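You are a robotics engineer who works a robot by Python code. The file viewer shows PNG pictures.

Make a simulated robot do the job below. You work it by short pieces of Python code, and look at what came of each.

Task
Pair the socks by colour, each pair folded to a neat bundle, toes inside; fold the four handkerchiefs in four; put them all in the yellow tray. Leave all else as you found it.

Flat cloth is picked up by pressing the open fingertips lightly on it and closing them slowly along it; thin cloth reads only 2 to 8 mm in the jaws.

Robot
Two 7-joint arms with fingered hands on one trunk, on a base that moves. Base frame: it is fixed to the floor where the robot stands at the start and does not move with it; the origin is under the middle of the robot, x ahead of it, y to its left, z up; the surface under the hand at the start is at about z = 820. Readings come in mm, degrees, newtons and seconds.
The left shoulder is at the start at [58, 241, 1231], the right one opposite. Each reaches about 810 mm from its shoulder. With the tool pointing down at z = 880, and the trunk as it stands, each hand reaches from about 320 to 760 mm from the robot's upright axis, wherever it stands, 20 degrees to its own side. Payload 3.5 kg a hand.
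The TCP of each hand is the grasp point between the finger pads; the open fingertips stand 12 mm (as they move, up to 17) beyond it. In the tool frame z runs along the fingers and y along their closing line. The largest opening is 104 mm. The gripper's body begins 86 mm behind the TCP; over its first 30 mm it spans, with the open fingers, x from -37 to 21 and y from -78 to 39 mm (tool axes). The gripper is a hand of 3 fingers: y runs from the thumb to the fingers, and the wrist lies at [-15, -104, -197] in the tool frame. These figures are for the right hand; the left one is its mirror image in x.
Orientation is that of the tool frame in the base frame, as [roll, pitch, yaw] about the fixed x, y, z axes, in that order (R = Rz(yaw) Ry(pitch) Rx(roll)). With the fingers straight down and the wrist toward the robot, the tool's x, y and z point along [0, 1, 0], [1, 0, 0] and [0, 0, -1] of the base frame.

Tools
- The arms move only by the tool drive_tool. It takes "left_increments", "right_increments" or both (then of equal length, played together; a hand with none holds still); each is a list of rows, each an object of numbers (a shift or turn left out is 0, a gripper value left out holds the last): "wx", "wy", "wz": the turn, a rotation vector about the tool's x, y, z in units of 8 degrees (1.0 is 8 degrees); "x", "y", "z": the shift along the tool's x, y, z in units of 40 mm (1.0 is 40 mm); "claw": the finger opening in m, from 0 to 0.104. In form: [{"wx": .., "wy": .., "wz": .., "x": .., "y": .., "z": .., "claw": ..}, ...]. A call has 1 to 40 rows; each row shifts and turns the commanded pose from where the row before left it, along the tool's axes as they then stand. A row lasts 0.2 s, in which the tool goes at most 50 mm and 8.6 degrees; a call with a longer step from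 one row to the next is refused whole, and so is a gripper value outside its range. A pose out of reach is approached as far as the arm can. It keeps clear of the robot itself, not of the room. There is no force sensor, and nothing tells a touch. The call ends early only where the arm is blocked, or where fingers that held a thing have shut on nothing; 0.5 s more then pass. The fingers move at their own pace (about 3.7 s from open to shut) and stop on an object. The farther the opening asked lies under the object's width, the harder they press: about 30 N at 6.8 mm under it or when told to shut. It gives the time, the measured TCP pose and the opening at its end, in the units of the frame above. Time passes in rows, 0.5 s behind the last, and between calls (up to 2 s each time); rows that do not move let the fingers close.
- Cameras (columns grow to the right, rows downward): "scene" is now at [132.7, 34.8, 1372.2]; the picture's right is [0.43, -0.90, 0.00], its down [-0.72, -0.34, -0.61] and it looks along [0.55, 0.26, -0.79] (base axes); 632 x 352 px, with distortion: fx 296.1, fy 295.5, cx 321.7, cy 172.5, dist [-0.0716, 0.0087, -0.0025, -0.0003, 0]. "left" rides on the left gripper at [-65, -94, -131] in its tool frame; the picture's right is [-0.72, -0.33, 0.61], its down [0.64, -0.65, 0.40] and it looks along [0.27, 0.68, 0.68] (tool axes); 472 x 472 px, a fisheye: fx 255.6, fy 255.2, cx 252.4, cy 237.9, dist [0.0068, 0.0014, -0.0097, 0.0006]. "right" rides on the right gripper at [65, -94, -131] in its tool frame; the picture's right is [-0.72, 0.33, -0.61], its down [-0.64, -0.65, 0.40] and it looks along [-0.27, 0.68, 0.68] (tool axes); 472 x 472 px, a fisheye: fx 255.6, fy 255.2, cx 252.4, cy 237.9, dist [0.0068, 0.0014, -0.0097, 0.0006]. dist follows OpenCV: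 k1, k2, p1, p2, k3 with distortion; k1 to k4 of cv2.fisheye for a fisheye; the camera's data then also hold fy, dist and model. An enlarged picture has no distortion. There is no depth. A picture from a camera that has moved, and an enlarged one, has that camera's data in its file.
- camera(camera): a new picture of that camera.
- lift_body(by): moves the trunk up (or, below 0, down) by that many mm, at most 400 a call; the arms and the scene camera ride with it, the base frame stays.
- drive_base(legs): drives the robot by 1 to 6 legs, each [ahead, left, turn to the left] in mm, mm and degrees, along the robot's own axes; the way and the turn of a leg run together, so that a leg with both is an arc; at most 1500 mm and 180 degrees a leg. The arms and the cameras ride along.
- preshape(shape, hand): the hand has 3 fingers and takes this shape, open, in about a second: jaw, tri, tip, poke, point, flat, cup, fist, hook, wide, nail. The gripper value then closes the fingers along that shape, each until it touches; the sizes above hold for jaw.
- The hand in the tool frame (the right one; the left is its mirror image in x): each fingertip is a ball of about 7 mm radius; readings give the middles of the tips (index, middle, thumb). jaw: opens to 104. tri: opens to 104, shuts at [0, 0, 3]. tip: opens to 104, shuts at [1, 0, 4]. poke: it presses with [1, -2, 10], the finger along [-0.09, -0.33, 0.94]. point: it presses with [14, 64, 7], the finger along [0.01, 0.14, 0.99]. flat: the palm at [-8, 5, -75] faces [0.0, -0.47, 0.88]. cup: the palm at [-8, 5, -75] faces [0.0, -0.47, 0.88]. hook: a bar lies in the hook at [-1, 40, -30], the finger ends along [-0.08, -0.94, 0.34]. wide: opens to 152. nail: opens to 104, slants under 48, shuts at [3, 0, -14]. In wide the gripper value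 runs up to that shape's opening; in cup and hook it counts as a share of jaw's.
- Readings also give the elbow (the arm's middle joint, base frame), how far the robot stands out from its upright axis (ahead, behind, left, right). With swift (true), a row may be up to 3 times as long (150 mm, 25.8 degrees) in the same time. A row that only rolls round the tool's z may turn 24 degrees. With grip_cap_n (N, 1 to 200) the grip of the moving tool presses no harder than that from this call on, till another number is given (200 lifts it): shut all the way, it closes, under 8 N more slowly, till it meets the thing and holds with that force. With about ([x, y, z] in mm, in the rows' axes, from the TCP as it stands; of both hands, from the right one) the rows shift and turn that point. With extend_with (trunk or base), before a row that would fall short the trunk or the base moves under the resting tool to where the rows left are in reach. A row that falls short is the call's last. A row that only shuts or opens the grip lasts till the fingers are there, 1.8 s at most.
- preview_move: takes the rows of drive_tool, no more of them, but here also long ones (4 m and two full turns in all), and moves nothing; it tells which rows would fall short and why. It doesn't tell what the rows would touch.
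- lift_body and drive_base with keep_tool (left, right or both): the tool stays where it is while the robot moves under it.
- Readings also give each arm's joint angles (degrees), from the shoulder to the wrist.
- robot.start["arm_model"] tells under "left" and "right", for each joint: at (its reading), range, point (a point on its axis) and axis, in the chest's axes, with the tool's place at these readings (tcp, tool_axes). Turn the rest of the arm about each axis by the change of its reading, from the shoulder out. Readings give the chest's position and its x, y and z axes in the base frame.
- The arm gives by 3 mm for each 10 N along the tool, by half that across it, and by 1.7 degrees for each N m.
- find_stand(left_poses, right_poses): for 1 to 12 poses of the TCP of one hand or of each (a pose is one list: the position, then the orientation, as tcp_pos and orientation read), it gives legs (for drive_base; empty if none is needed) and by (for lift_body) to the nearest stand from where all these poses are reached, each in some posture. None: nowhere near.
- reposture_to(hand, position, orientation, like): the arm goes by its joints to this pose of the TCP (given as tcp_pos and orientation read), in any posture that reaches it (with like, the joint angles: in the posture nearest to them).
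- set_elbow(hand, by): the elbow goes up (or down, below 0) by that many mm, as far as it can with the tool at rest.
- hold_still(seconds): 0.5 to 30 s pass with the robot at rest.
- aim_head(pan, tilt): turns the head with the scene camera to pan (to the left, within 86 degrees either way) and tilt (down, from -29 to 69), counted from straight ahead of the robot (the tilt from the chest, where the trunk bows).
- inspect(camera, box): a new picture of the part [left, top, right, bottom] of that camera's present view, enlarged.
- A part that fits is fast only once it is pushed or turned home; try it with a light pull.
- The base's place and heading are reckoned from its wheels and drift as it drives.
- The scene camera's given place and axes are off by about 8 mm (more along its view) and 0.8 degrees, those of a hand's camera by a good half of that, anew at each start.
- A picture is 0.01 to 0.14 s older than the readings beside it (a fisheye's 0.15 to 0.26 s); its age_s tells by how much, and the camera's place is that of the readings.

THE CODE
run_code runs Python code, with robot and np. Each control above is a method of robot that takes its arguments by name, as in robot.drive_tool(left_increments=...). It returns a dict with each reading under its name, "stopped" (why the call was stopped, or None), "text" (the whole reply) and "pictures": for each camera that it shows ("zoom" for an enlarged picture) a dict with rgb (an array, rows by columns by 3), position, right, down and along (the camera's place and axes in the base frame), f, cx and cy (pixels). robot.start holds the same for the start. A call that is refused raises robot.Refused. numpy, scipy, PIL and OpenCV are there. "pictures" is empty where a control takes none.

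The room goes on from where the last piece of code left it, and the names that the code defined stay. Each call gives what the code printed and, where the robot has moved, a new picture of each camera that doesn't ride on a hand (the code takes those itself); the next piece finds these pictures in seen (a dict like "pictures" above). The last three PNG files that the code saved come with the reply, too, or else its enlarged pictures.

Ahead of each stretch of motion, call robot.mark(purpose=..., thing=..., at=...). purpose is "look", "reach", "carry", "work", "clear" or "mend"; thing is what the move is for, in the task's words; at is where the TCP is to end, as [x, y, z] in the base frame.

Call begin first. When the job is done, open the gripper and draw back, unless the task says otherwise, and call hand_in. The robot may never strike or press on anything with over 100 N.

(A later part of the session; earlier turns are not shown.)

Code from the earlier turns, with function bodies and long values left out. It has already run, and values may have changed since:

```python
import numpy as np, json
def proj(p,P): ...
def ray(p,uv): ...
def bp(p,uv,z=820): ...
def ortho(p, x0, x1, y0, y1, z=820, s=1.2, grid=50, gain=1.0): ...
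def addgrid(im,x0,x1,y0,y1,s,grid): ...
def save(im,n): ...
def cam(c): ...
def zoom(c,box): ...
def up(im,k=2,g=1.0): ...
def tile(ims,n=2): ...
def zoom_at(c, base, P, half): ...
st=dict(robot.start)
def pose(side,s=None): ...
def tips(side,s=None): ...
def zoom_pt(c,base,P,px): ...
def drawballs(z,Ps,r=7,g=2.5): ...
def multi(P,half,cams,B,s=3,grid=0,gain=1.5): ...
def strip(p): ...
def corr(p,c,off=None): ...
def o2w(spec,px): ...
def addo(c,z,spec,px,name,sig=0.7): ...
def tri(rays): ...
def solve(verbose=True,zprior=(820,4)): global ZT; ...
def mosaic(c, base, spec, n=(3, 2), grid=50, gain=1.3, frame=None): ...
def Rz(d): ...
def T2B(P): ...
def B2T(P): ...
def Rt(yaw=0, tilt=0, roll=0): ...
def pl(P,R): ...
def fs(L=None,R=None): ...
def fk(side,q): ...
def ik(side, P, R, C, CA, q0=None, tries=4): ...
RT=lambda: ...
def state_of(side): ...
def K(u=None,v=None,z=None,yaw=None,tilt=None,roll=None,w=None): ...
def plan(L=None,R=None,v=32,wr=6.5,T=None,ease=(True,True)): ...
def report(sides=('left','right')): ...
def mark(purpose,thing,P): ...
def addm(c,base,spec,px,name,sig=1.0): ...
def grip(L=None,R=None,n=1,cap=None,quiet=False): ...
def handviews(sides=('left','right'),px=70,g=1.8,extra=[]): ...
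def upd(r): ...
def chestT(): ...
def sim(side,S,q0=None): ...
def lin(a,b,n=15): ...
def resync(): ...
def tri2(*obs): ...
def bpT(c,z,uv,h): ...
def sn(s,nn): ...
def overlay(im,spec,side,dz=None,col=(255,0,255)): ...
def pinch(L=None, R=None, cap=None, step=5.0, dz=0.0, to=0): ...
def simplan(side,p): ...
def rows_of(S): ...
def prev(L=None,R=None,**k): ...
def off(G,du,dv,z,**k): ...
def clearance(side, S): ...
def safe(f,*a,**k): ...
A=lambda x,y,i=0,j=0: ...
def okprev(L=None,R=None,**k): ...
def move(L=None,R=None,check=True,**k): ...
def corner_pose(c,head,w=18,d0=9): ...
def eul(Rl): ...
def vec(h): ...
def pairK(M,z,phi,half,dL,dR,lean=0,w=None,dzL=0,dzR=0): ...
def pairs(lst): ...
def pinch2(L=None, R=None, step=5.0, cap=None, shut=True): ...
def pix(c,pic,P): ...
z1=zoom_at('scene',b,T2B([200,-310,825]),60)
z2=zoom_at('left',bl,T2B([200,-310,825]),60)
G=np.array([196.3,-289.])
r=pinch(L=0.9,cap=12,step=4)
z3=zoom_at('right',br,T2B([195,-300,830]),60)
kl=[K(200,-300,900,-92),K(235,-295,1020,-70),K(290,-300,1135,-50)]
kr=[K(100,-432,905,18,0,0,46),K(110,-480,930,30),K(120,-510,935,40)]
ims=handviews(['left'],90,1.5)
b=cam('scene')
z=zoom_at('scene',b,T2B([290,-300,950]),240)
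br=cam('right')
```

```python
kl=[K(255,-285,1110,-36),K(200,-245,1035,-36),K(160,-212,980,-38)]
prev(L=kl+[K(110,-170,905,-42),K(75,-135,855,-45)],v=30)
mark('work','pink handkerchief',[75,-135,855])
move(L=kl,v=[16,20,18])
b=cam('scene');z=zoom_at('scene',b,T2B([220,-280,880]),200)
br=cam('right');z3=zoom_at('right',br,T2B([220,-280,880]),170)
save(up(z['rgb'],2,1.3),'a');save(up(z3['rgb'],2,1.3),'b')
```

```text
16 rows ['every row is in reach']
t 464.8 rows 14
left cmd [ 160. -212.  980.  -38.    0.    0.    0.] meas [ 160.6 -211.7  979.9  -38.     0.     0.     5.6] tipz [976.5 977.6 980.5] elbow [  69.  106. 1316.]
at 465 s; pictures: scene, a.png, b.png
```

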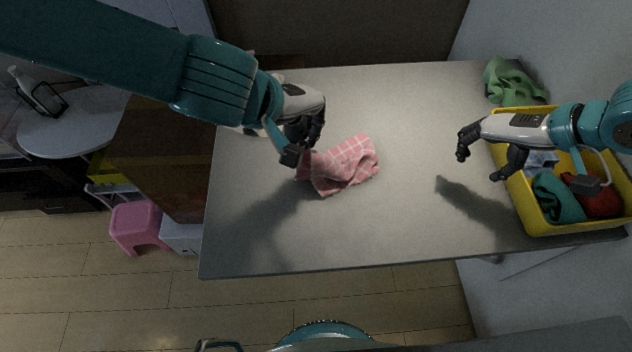

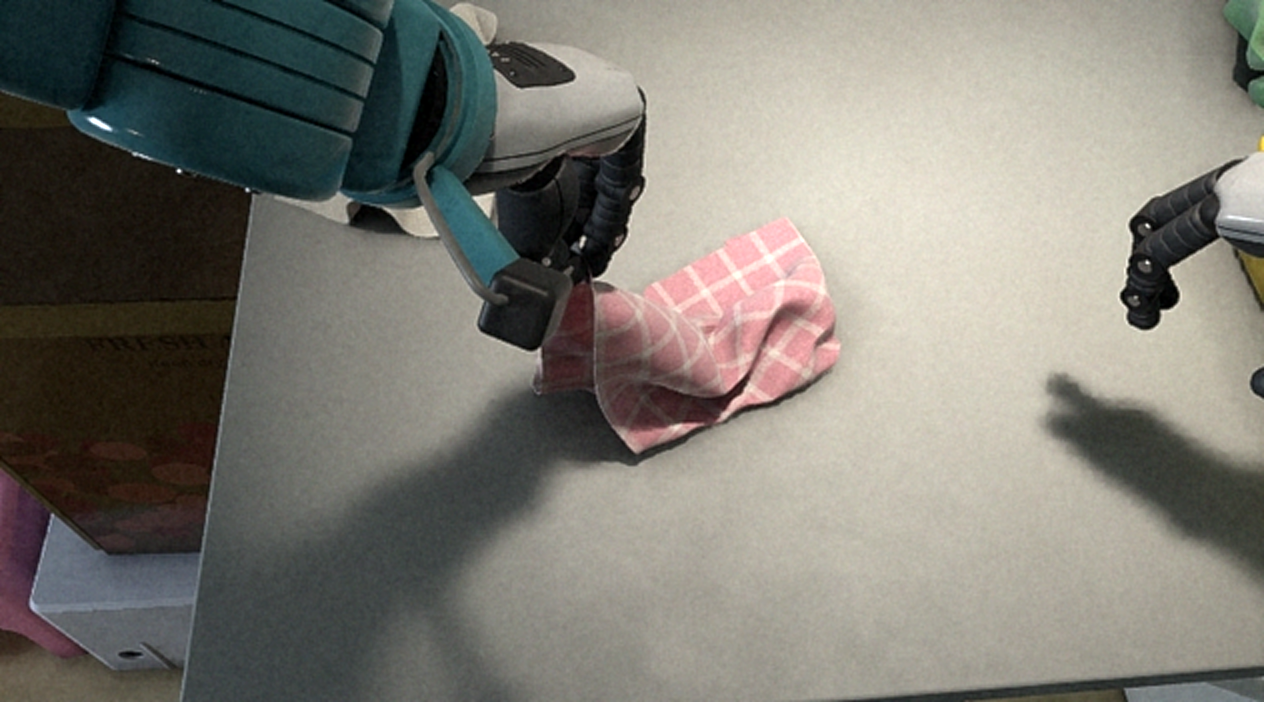

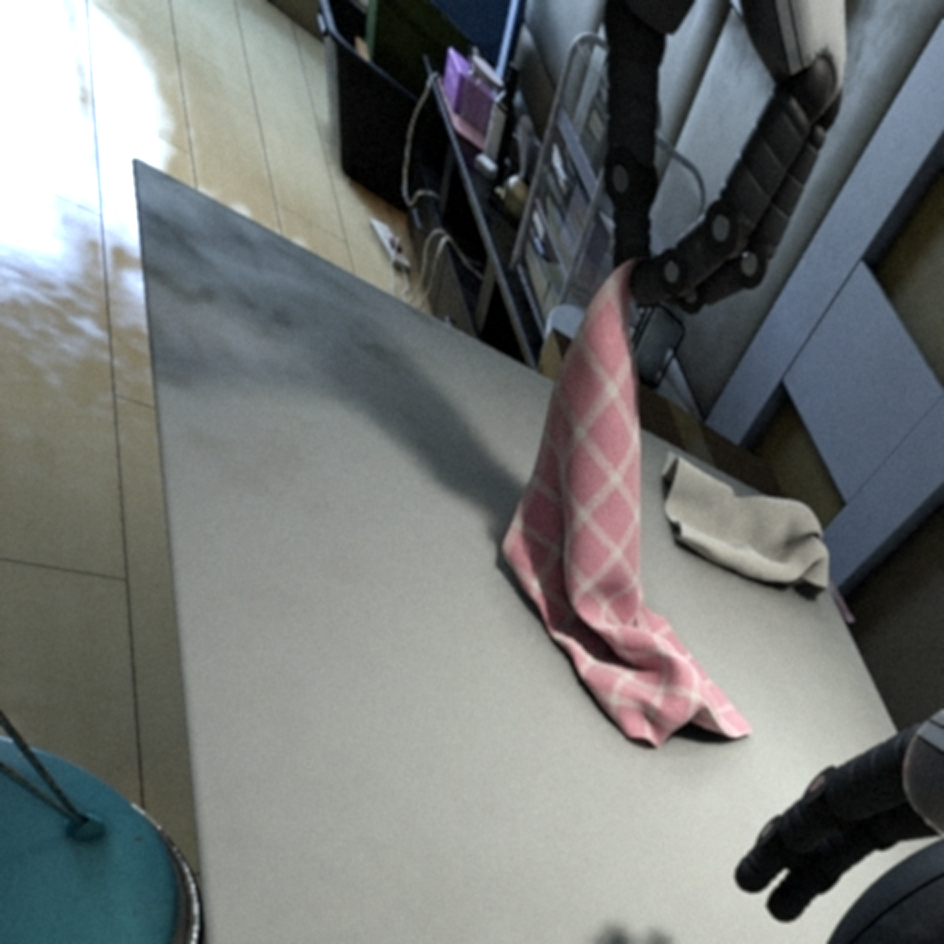

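```python
kl=[K(140,-170,925,-48),K(125,-110,862,-58)]
kr=[K(120,-490,925,45),K(115,-440,905,55)]
move(L=kl,R=kr,v=[20,20])
b=cam('scene')
spec=(20,320,-400,-60,822,3.4)
im=mosaic('scene',b,spec,n=(2,2),frame=T2B,gain=1.4)
br=cam('right');z3=zoom_at('right',br,T2B([150,-250,830]),120)
bl=cam('left')
save(im,'a');save(tile([up(z3['rgb'],2,1.3),up(bl['rgb'],2,1.3)],2),'b')
```

```text
t 467.4 rows 10
left cmd [ 125. -110.  862.  -58.    0.    0.    0.] meas [ 125.5 -109.7  861.7  -58.2   -0.     0.     5.6] tipz [858.3 859.4 861.7] elbow [  33.  208. 1223.]
right cmd [ 115. -440.  905.   55.    0.    0.   46.] meas [ 114.8 -439.5  905.4   54.9   -0.2   -0.2   44.2] tipz [901.1 901.  902.3] elbow [ -90. -730. 1224.]
at 467 s; pictures: scene, a.png, b.png
```

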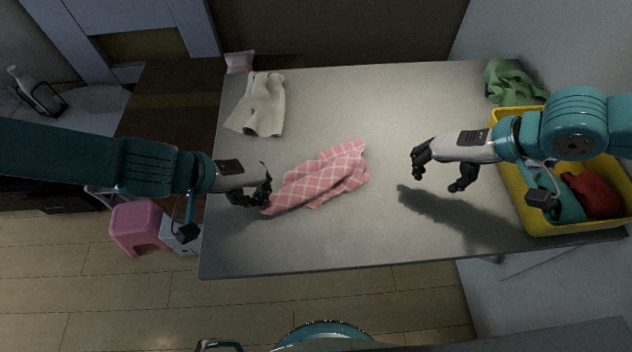

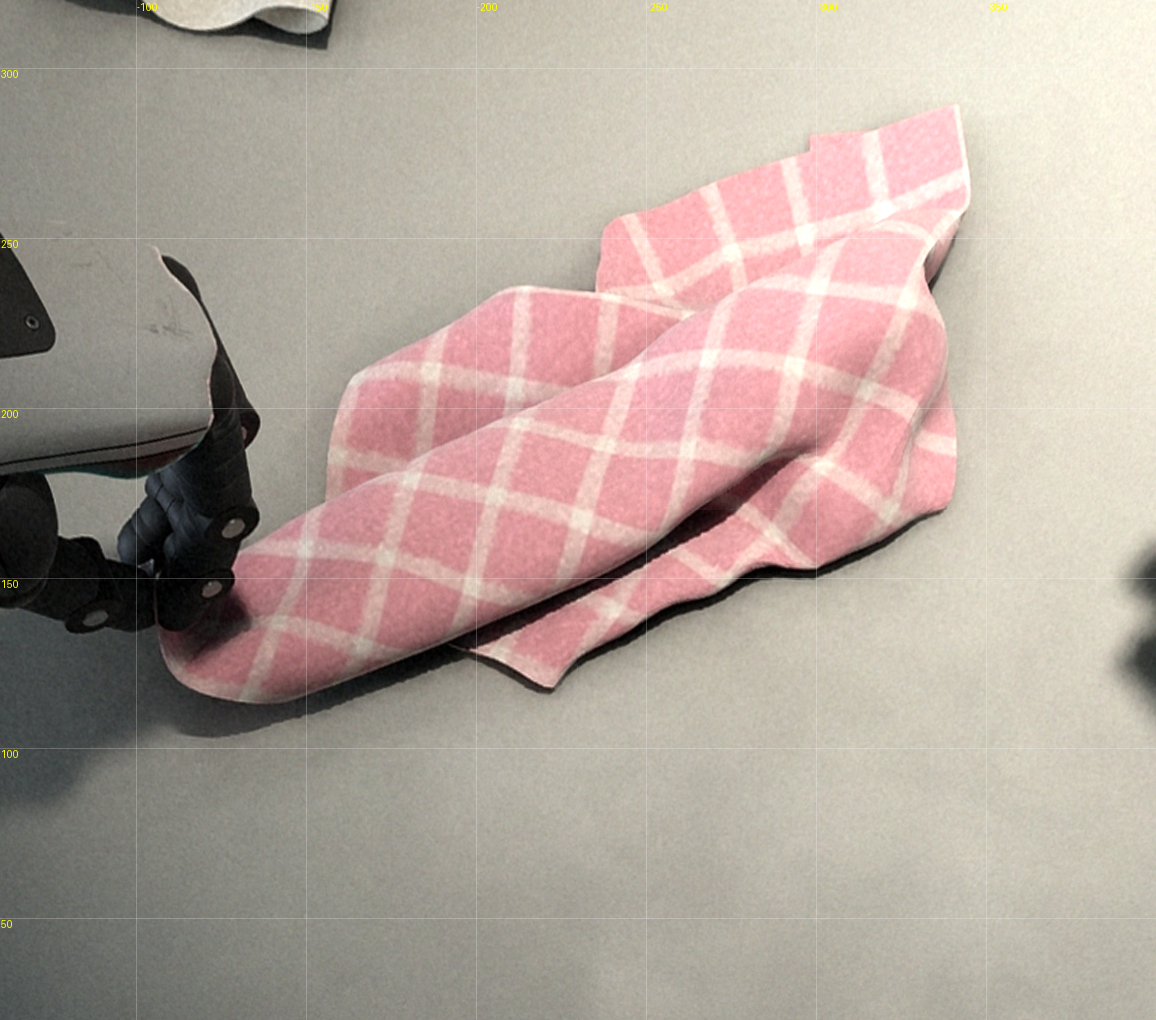

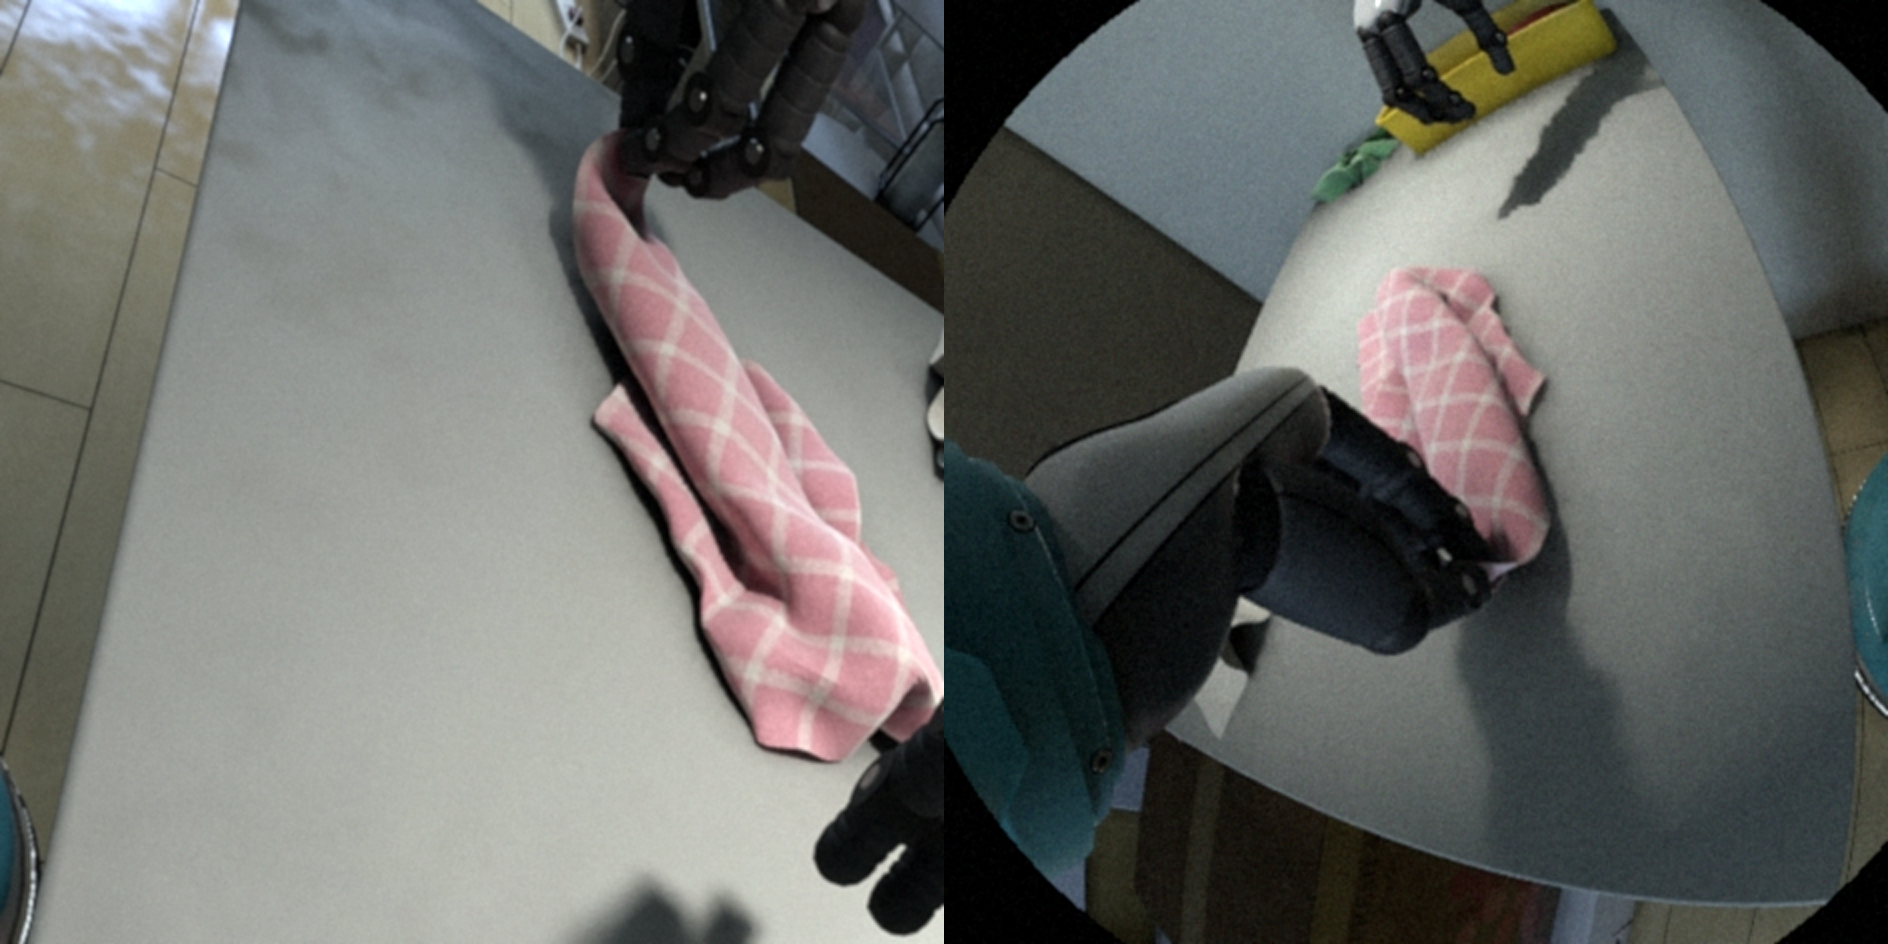

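```python
z1=zoom_at('scene',b,T2B([140,-235,825]),55)
z4=zoom_at('scene',b,T2B([240,-310,825]),65)
z3=zoom_at('right',br,T2B([140,-235,825]),55)
save(up(z1['rgb'],2,1.3),'a');save(up(z4['rgb'],2,1.1),'b');save(up(z3['rgb'],2,1.3),'c')
```

```text
at 467 s; pictures: a.png, b.png, c.png
```

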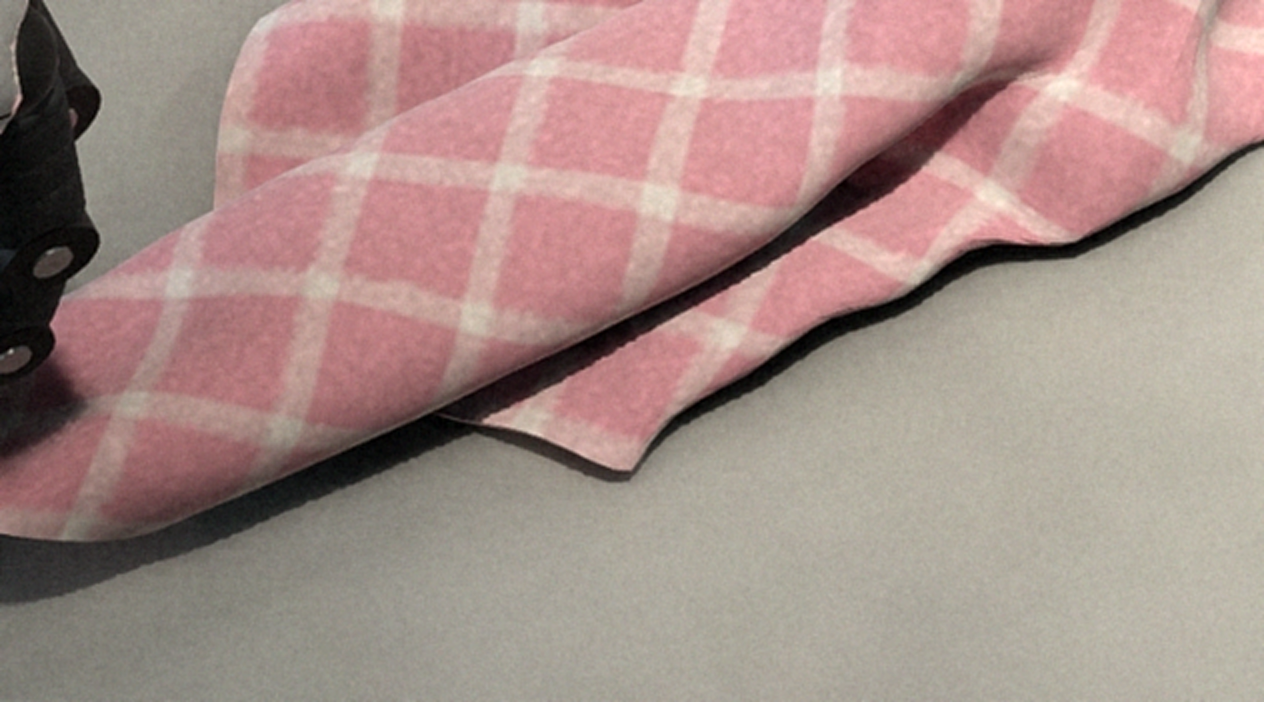

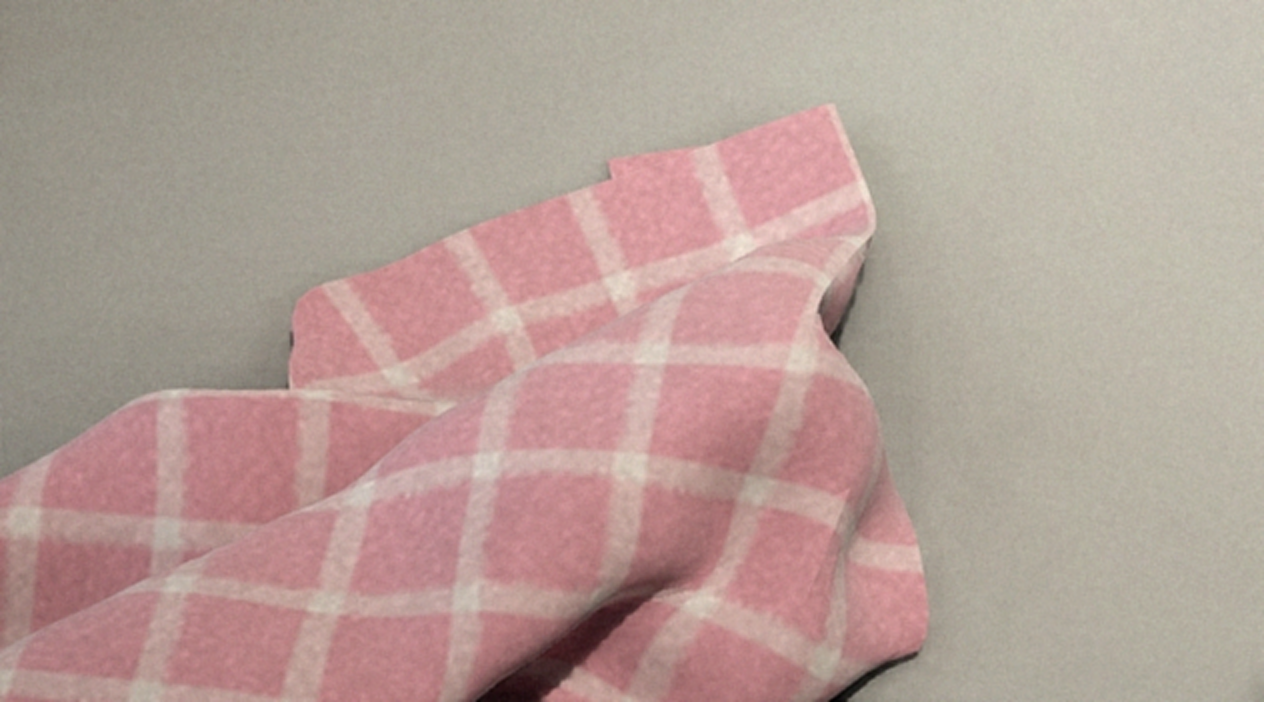

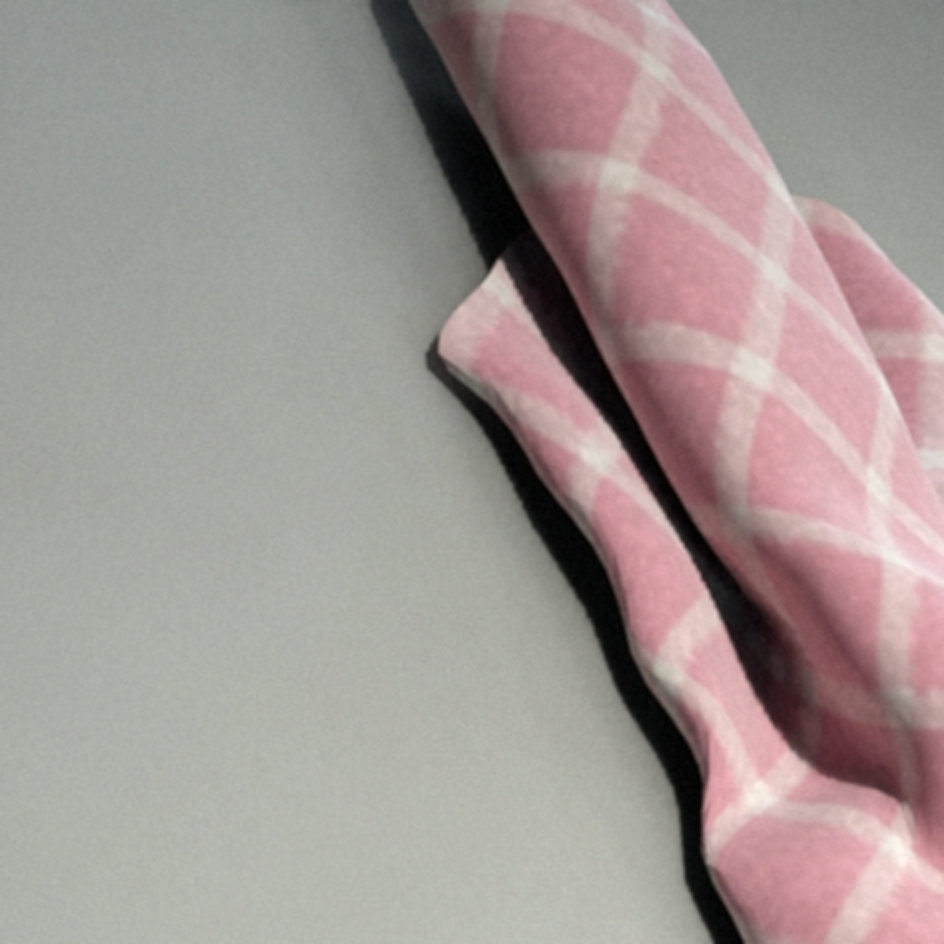

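```python
kr=[K(170,-400,895,35,0,0,46)]
mark('reach','pink handkerchief edge',[205,-322,836])
move(R=kr,v=24)
b=cam('scene');br=cam('right')
z4=zoom_at('scene',b,T2B([215,-315,830]),65)
z3=zoom_at('right',br,T2B([215,-315,830]),65)
save(up(z4['rgb'],2,1.1),'b');save(up(z3['rgb'],2,1.2),'c')
```

```text
t 468.8 rows 5
right cmd [ 170. -400.  895.   35.    0.    0.   46.] meas [ 170.4 -399.3  895.4   34.7    0.1    0.3   44.2] tipz [891.3 891.1 892.1] elbow [ -34. -696. 1202.]
at 469 s; pictures: scene, b.png, c.png
```

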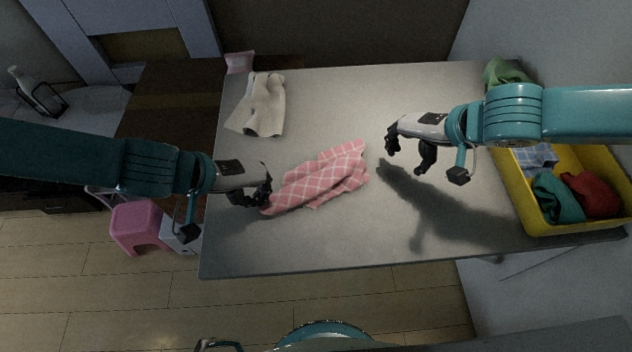

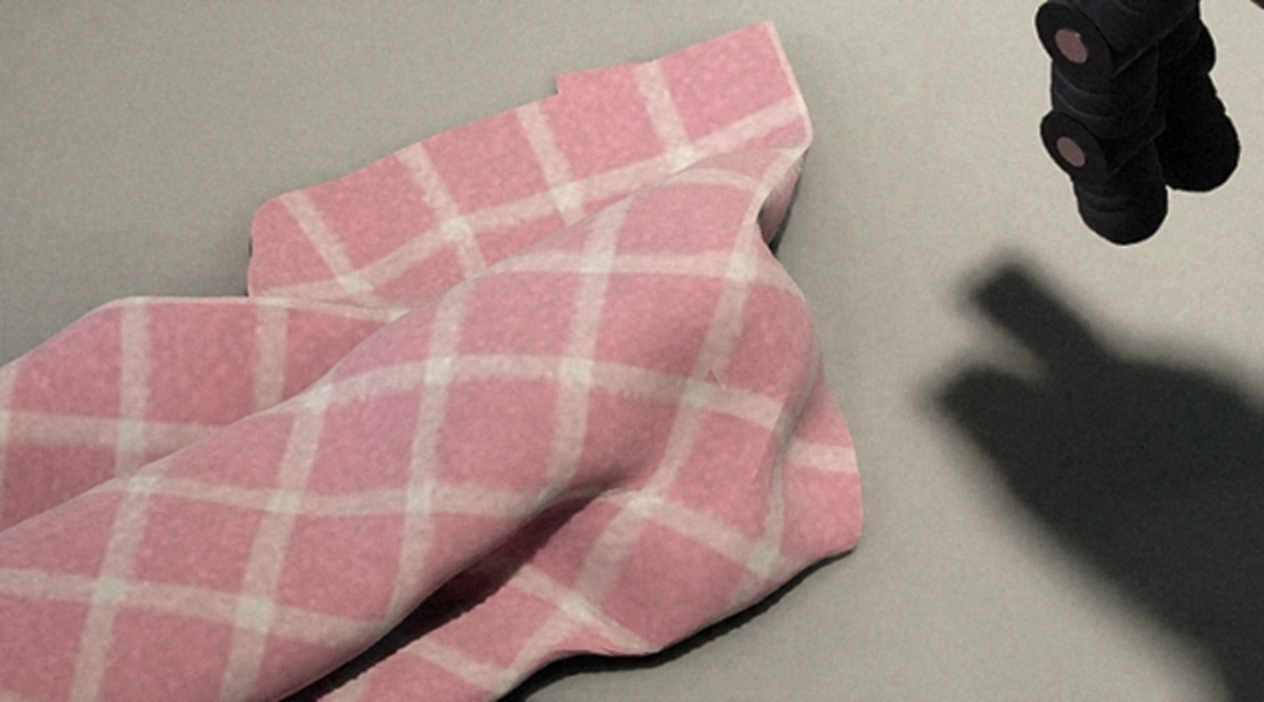

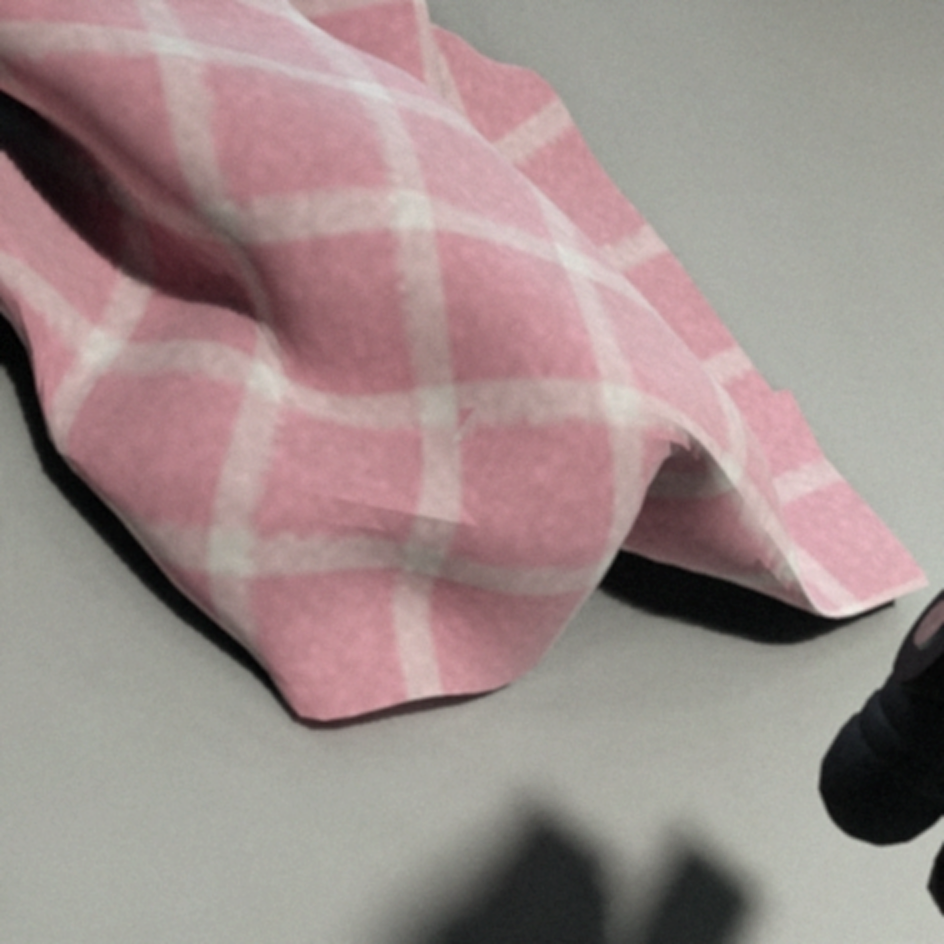

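```python
mark('reach','pink handkerchief edge',[150,-228,831])
move(L=[K(150,-108,900,-58),K(195,-115,918,-58)],R=[K(150,-350,890,32),K(130,-300,885,28)],v=[16,16])
b=cam('scene');br=cam('right');bl=cam('left')
z4=zoom_at('scene',b,T2B([160,-215,840]),90)
z3=zoom_at('right',br,T2B([160,-215,840]),75)
z5=zoom_at('left',bl,T2B([160,-215,840]),75)
save(up(z4['rgb'],2,1.3),'b');save(tile([up(z3['rgb'],2,1.3),up(z5['rgb'],2,1.3)],2),'c')
```

```text
t 471.7 rows 9
left cmd [ 195. -115.  918.  -58.    0.    0.    0.] meas [ 194.4 -114.7  917.   -58.2   -0.     0.     5.6] tipz [913.6 914.7 917. ] elbow [  40.  194. 1259.]
right cmd [ 130. -300.  885.   28.    0.    0.   46.] meas [ 129.7 -300.1  885.8   28.2   -0.1   -0.    44.2] tipz [881.5 881.4 882.7] elbow [  22. -632. 1157.]
at 472 s; pictures: scene, b.png, c.png
```

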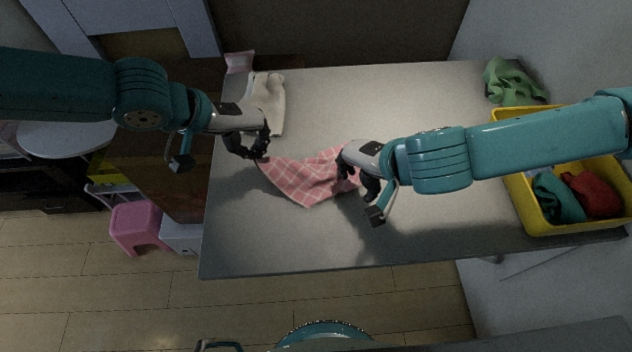

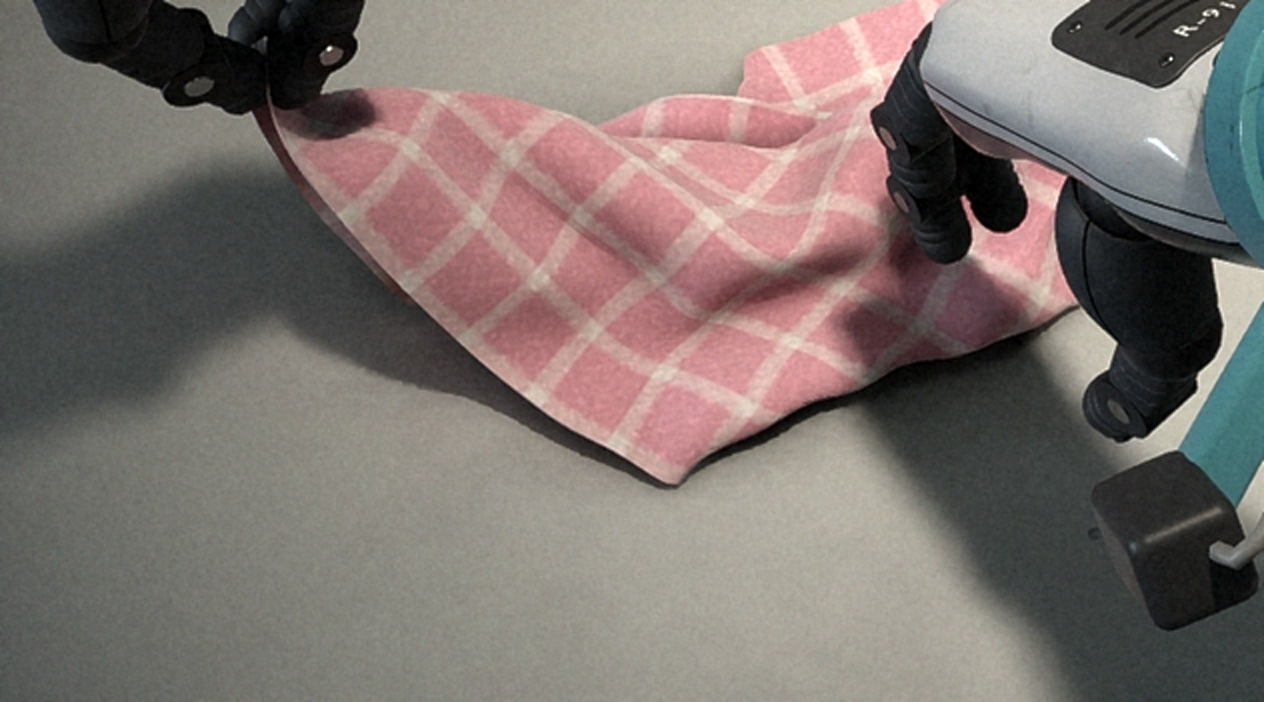

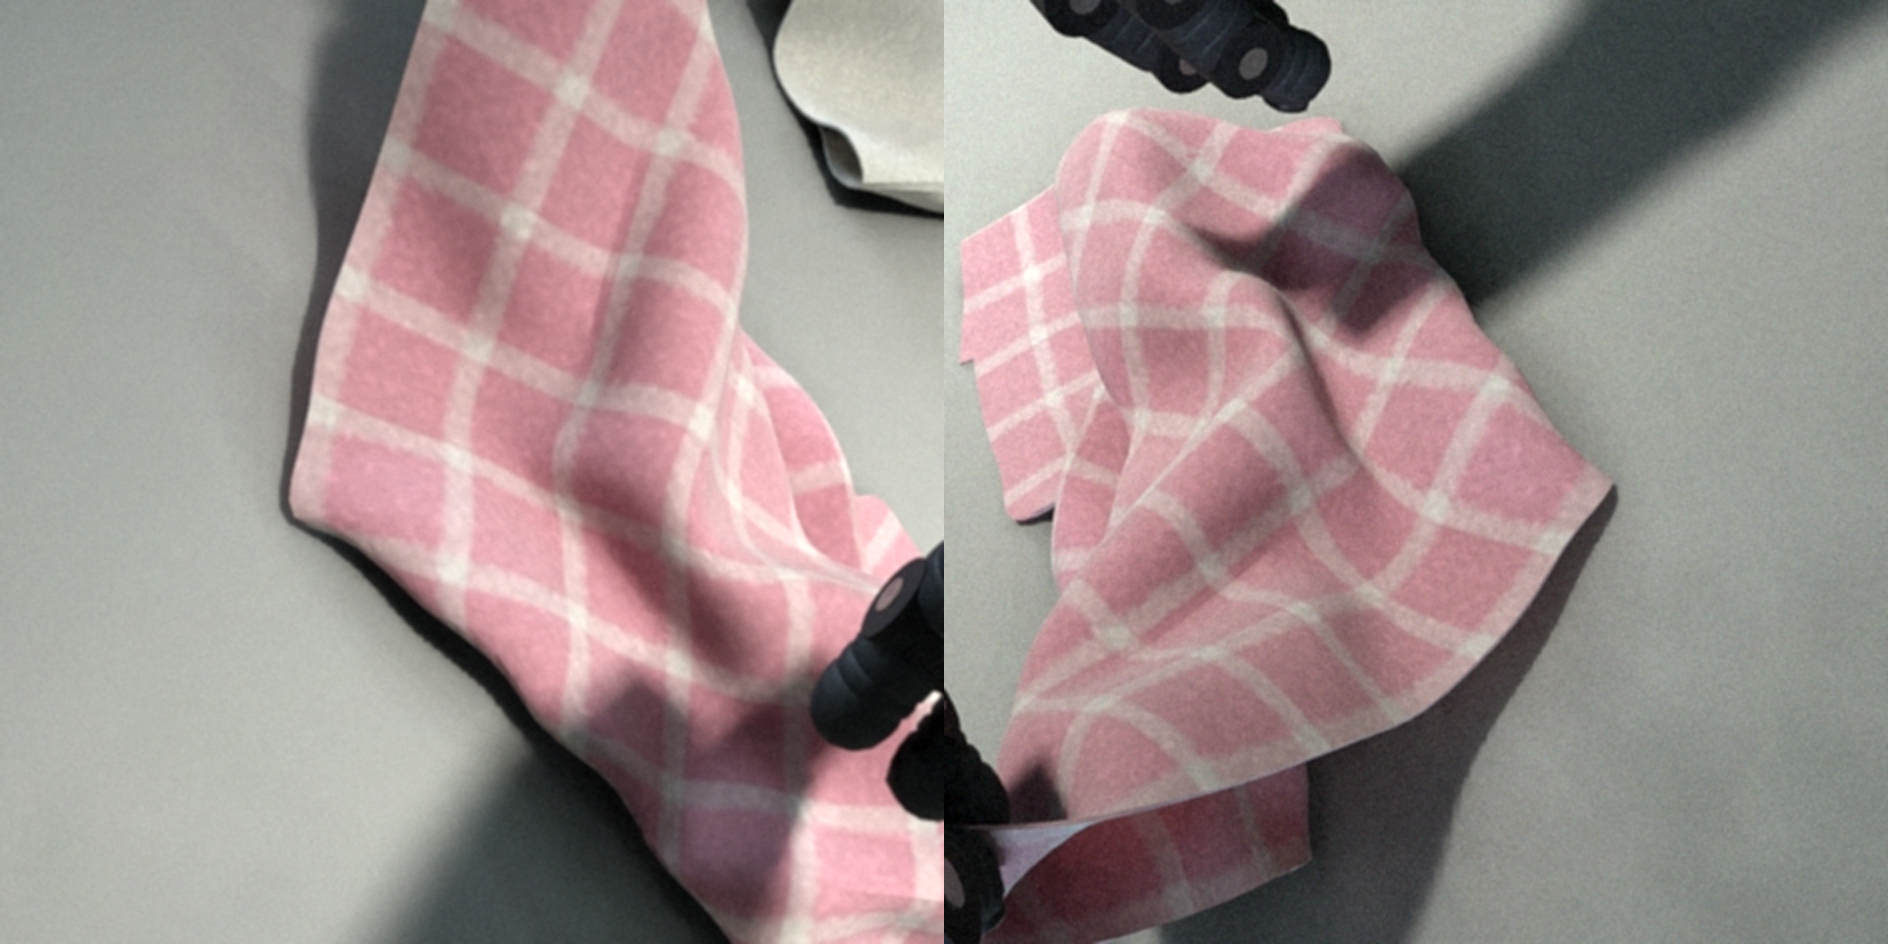

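```python
kl=[K(180,-160,985,-58),K(160,-215,1062,-58)]
kr=[K(110,-345,888,34),K(95,-400,890,40)]
prev(L=kl+[K(225,-185,1030),K(295,-150,905)],v=30)
mark('work','pink handkerchief',[160,-215,1062])
move(L=kl,R=kr,v=[22,22])
b=cam('scene');br=cam('right');bl=cam('left')
z4=zoom_at('scene',b,T2B([160,-250,890]),150)
z3=zoom_at('right',br,T2B([160,-250,880]),120)
z5=zoom_at('left',bl,T2B([160,-250,860]),120)
save(up(z4['rgb'],2,1.4),'b');save(tile([up(z3['rgb'],2,1.4),up(z5['rgb'],2,1.4)],2),'c')
```

```text
15 rows ['every row is in reach']
t 474.1 rows 10
left cmd [ 160. -215. 1062.  -58.    0.    0.    0.] meas [ 159.2 -214.9 1062.   -58.1    0.    -0.     5.6] tipz [1058.6 1059.7 1062. ] elbow [  48.  141. 1339.]
right cmd [  95. -400.  890.   40.    0.    0.   46.] meas [  94.6 -399.8  891.2   39.8    0.     0.2   44.2] tipz [887.  886.9 888. ] elbow [ -70. -719. 1196.]
at 475 s; pictures: scene, b.png, c.png
```

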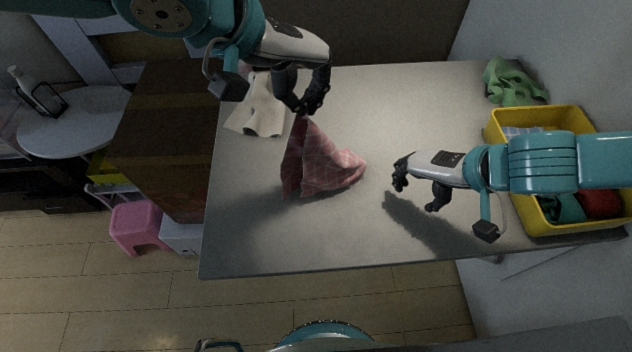

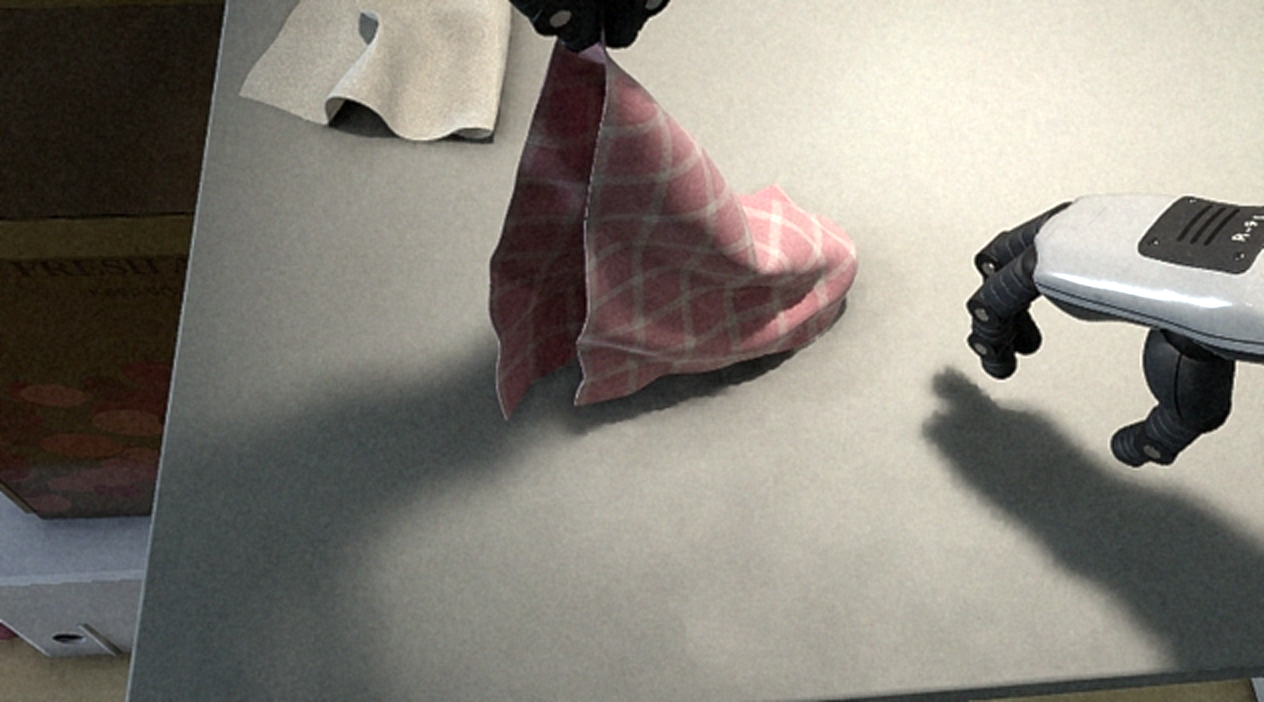

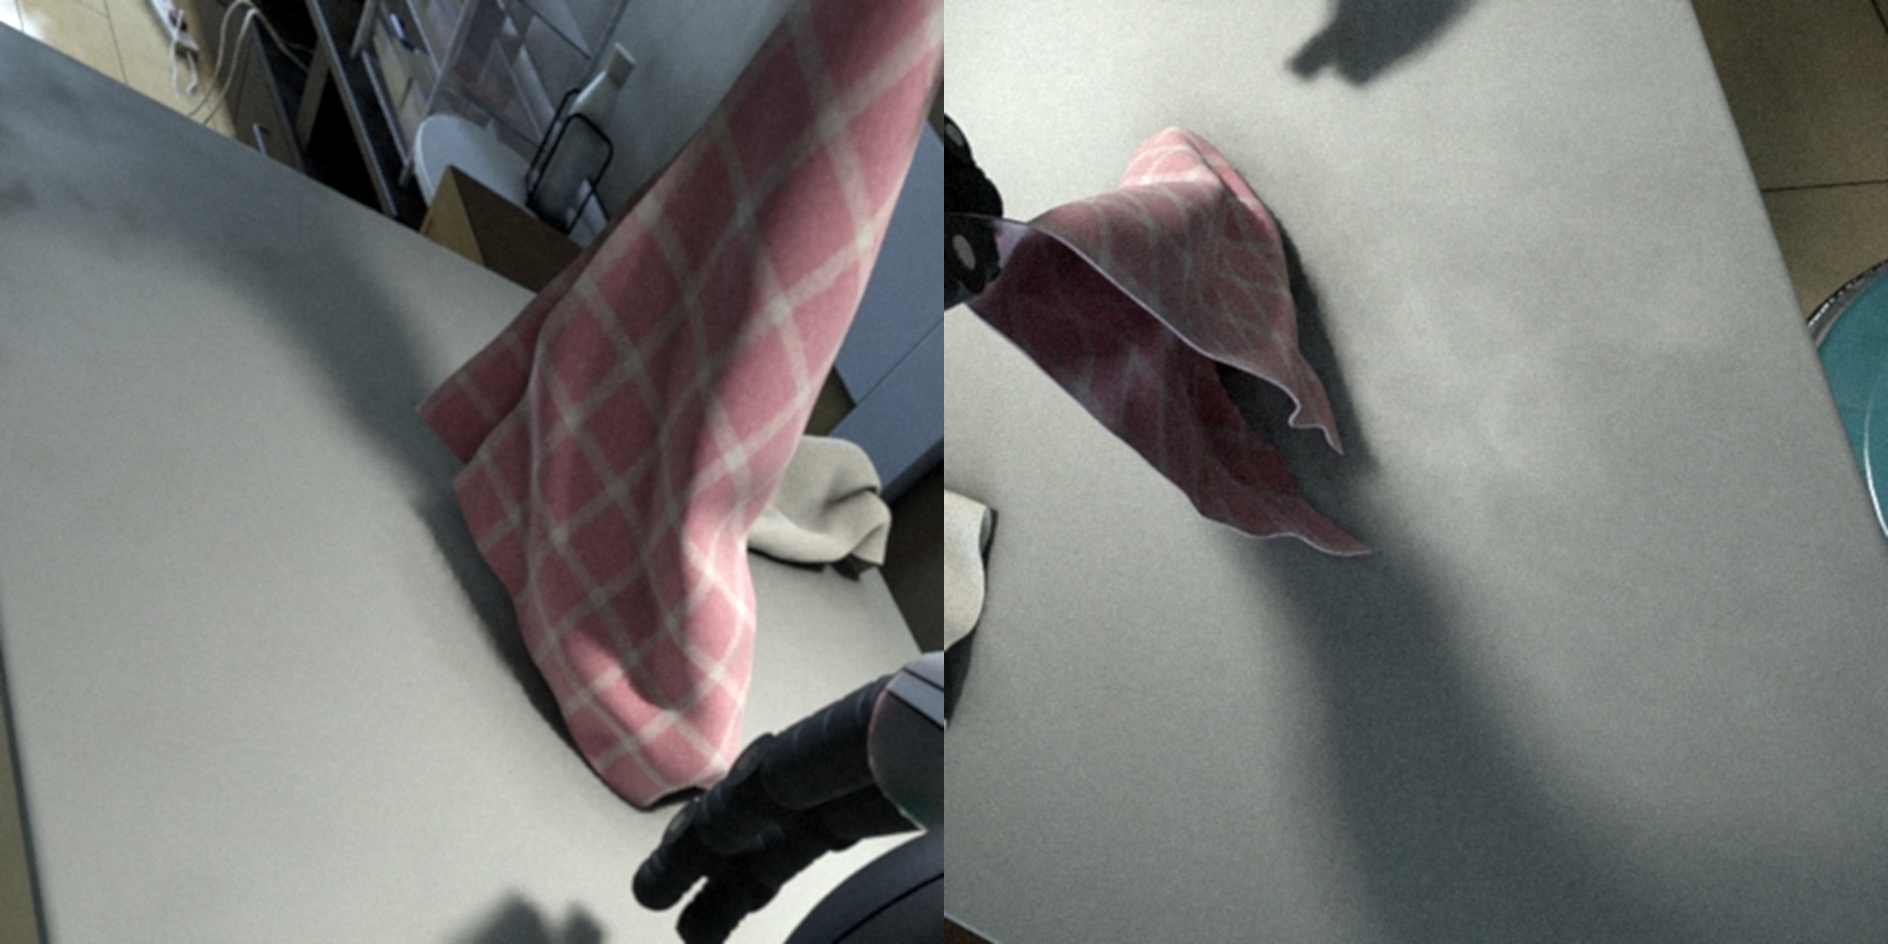

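```python
for n,a,c,d in [('C2',(577,404),(455,485),(1342,453)),('A',(507,420),(417,408),(1372,552))]:
    print(n,tri2(('scene',z4,np.array(a)/2),('right',z3,np.array(c)/2),('left',z5,(np.array(d)-[944,0])/2)))
print(bpT('scene',z4,np.array([[760,372],[845,310],[778,187]])/2,822))
for y in(-30,-45,-60):
    prev(R=[K(110,-300,880,y/2),K(135,-235,850,y),K(135,-235,830,y)],v=30)
```

```text
C2 (array([ 139.1, -193.4,  836.4]), np.float64(2.1))
A (array([ 131.8, -161.3,  839.8]), np.float64(2.0))
[[ 153.8 -282.5  822. ]
 [ 184.5 -328.6  822. ]
 [ 262.3 -305.5  822. ]]
14 rows ['every row is in reach']
right max err 0.4 elbow v min -719.0 end [  38. -474. 1062.] q [  63.    9.  -96.  101.   24. -107.  121.]
16 rows ['every row is in reach']
right max err 0.3 elbow v min -719.0 end [  52. -446. 1083.] q [  68.    4. -100.   95.   36. -110.  138.]
18 rows ['every row is in reach']
right max err 0.4 elbow v min -719.0 end [  60. -422. 1102.] q [  72.   -1. -104.   87.   49. -110.  153.]
at 475 s; pictures: scene
```

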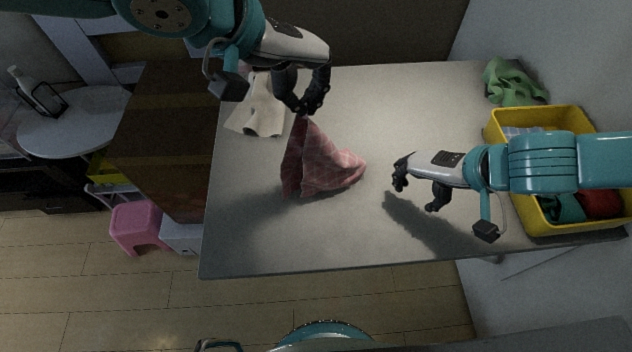

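```python
kl=[K(180,-212,1050,-58),K(235,-203,1010,-58),K(295,-190,958,-58)]
mark('work','pink handkerchief',[295,-190,958])
move(L=kl,v=[12,16,16])
b=cam('scene');br=cam('right')
spec=(80,340,-380,-100,822,4)
im=mosaic('scene',b,spec,n=(2,2),frame=T2B,gain=1.5)
z3=zoom_at('right',br,T2B([180,-220,835]),90)
save(im,'a');save(up(z3['rgb'],2,1.4),'c')
```

```text
t 478.7 rows 13
left cmd [ 295. -190.  958.  -58.    0.    0.    0.] meas [ 295.2 -188.9  957.5  -58.2   -0.     0.     5.6] tipz [954.1 955.2 957.5] elbow [  80.  111. 1240.]
at 479 s; pictures: scene, a.png, c.png
```

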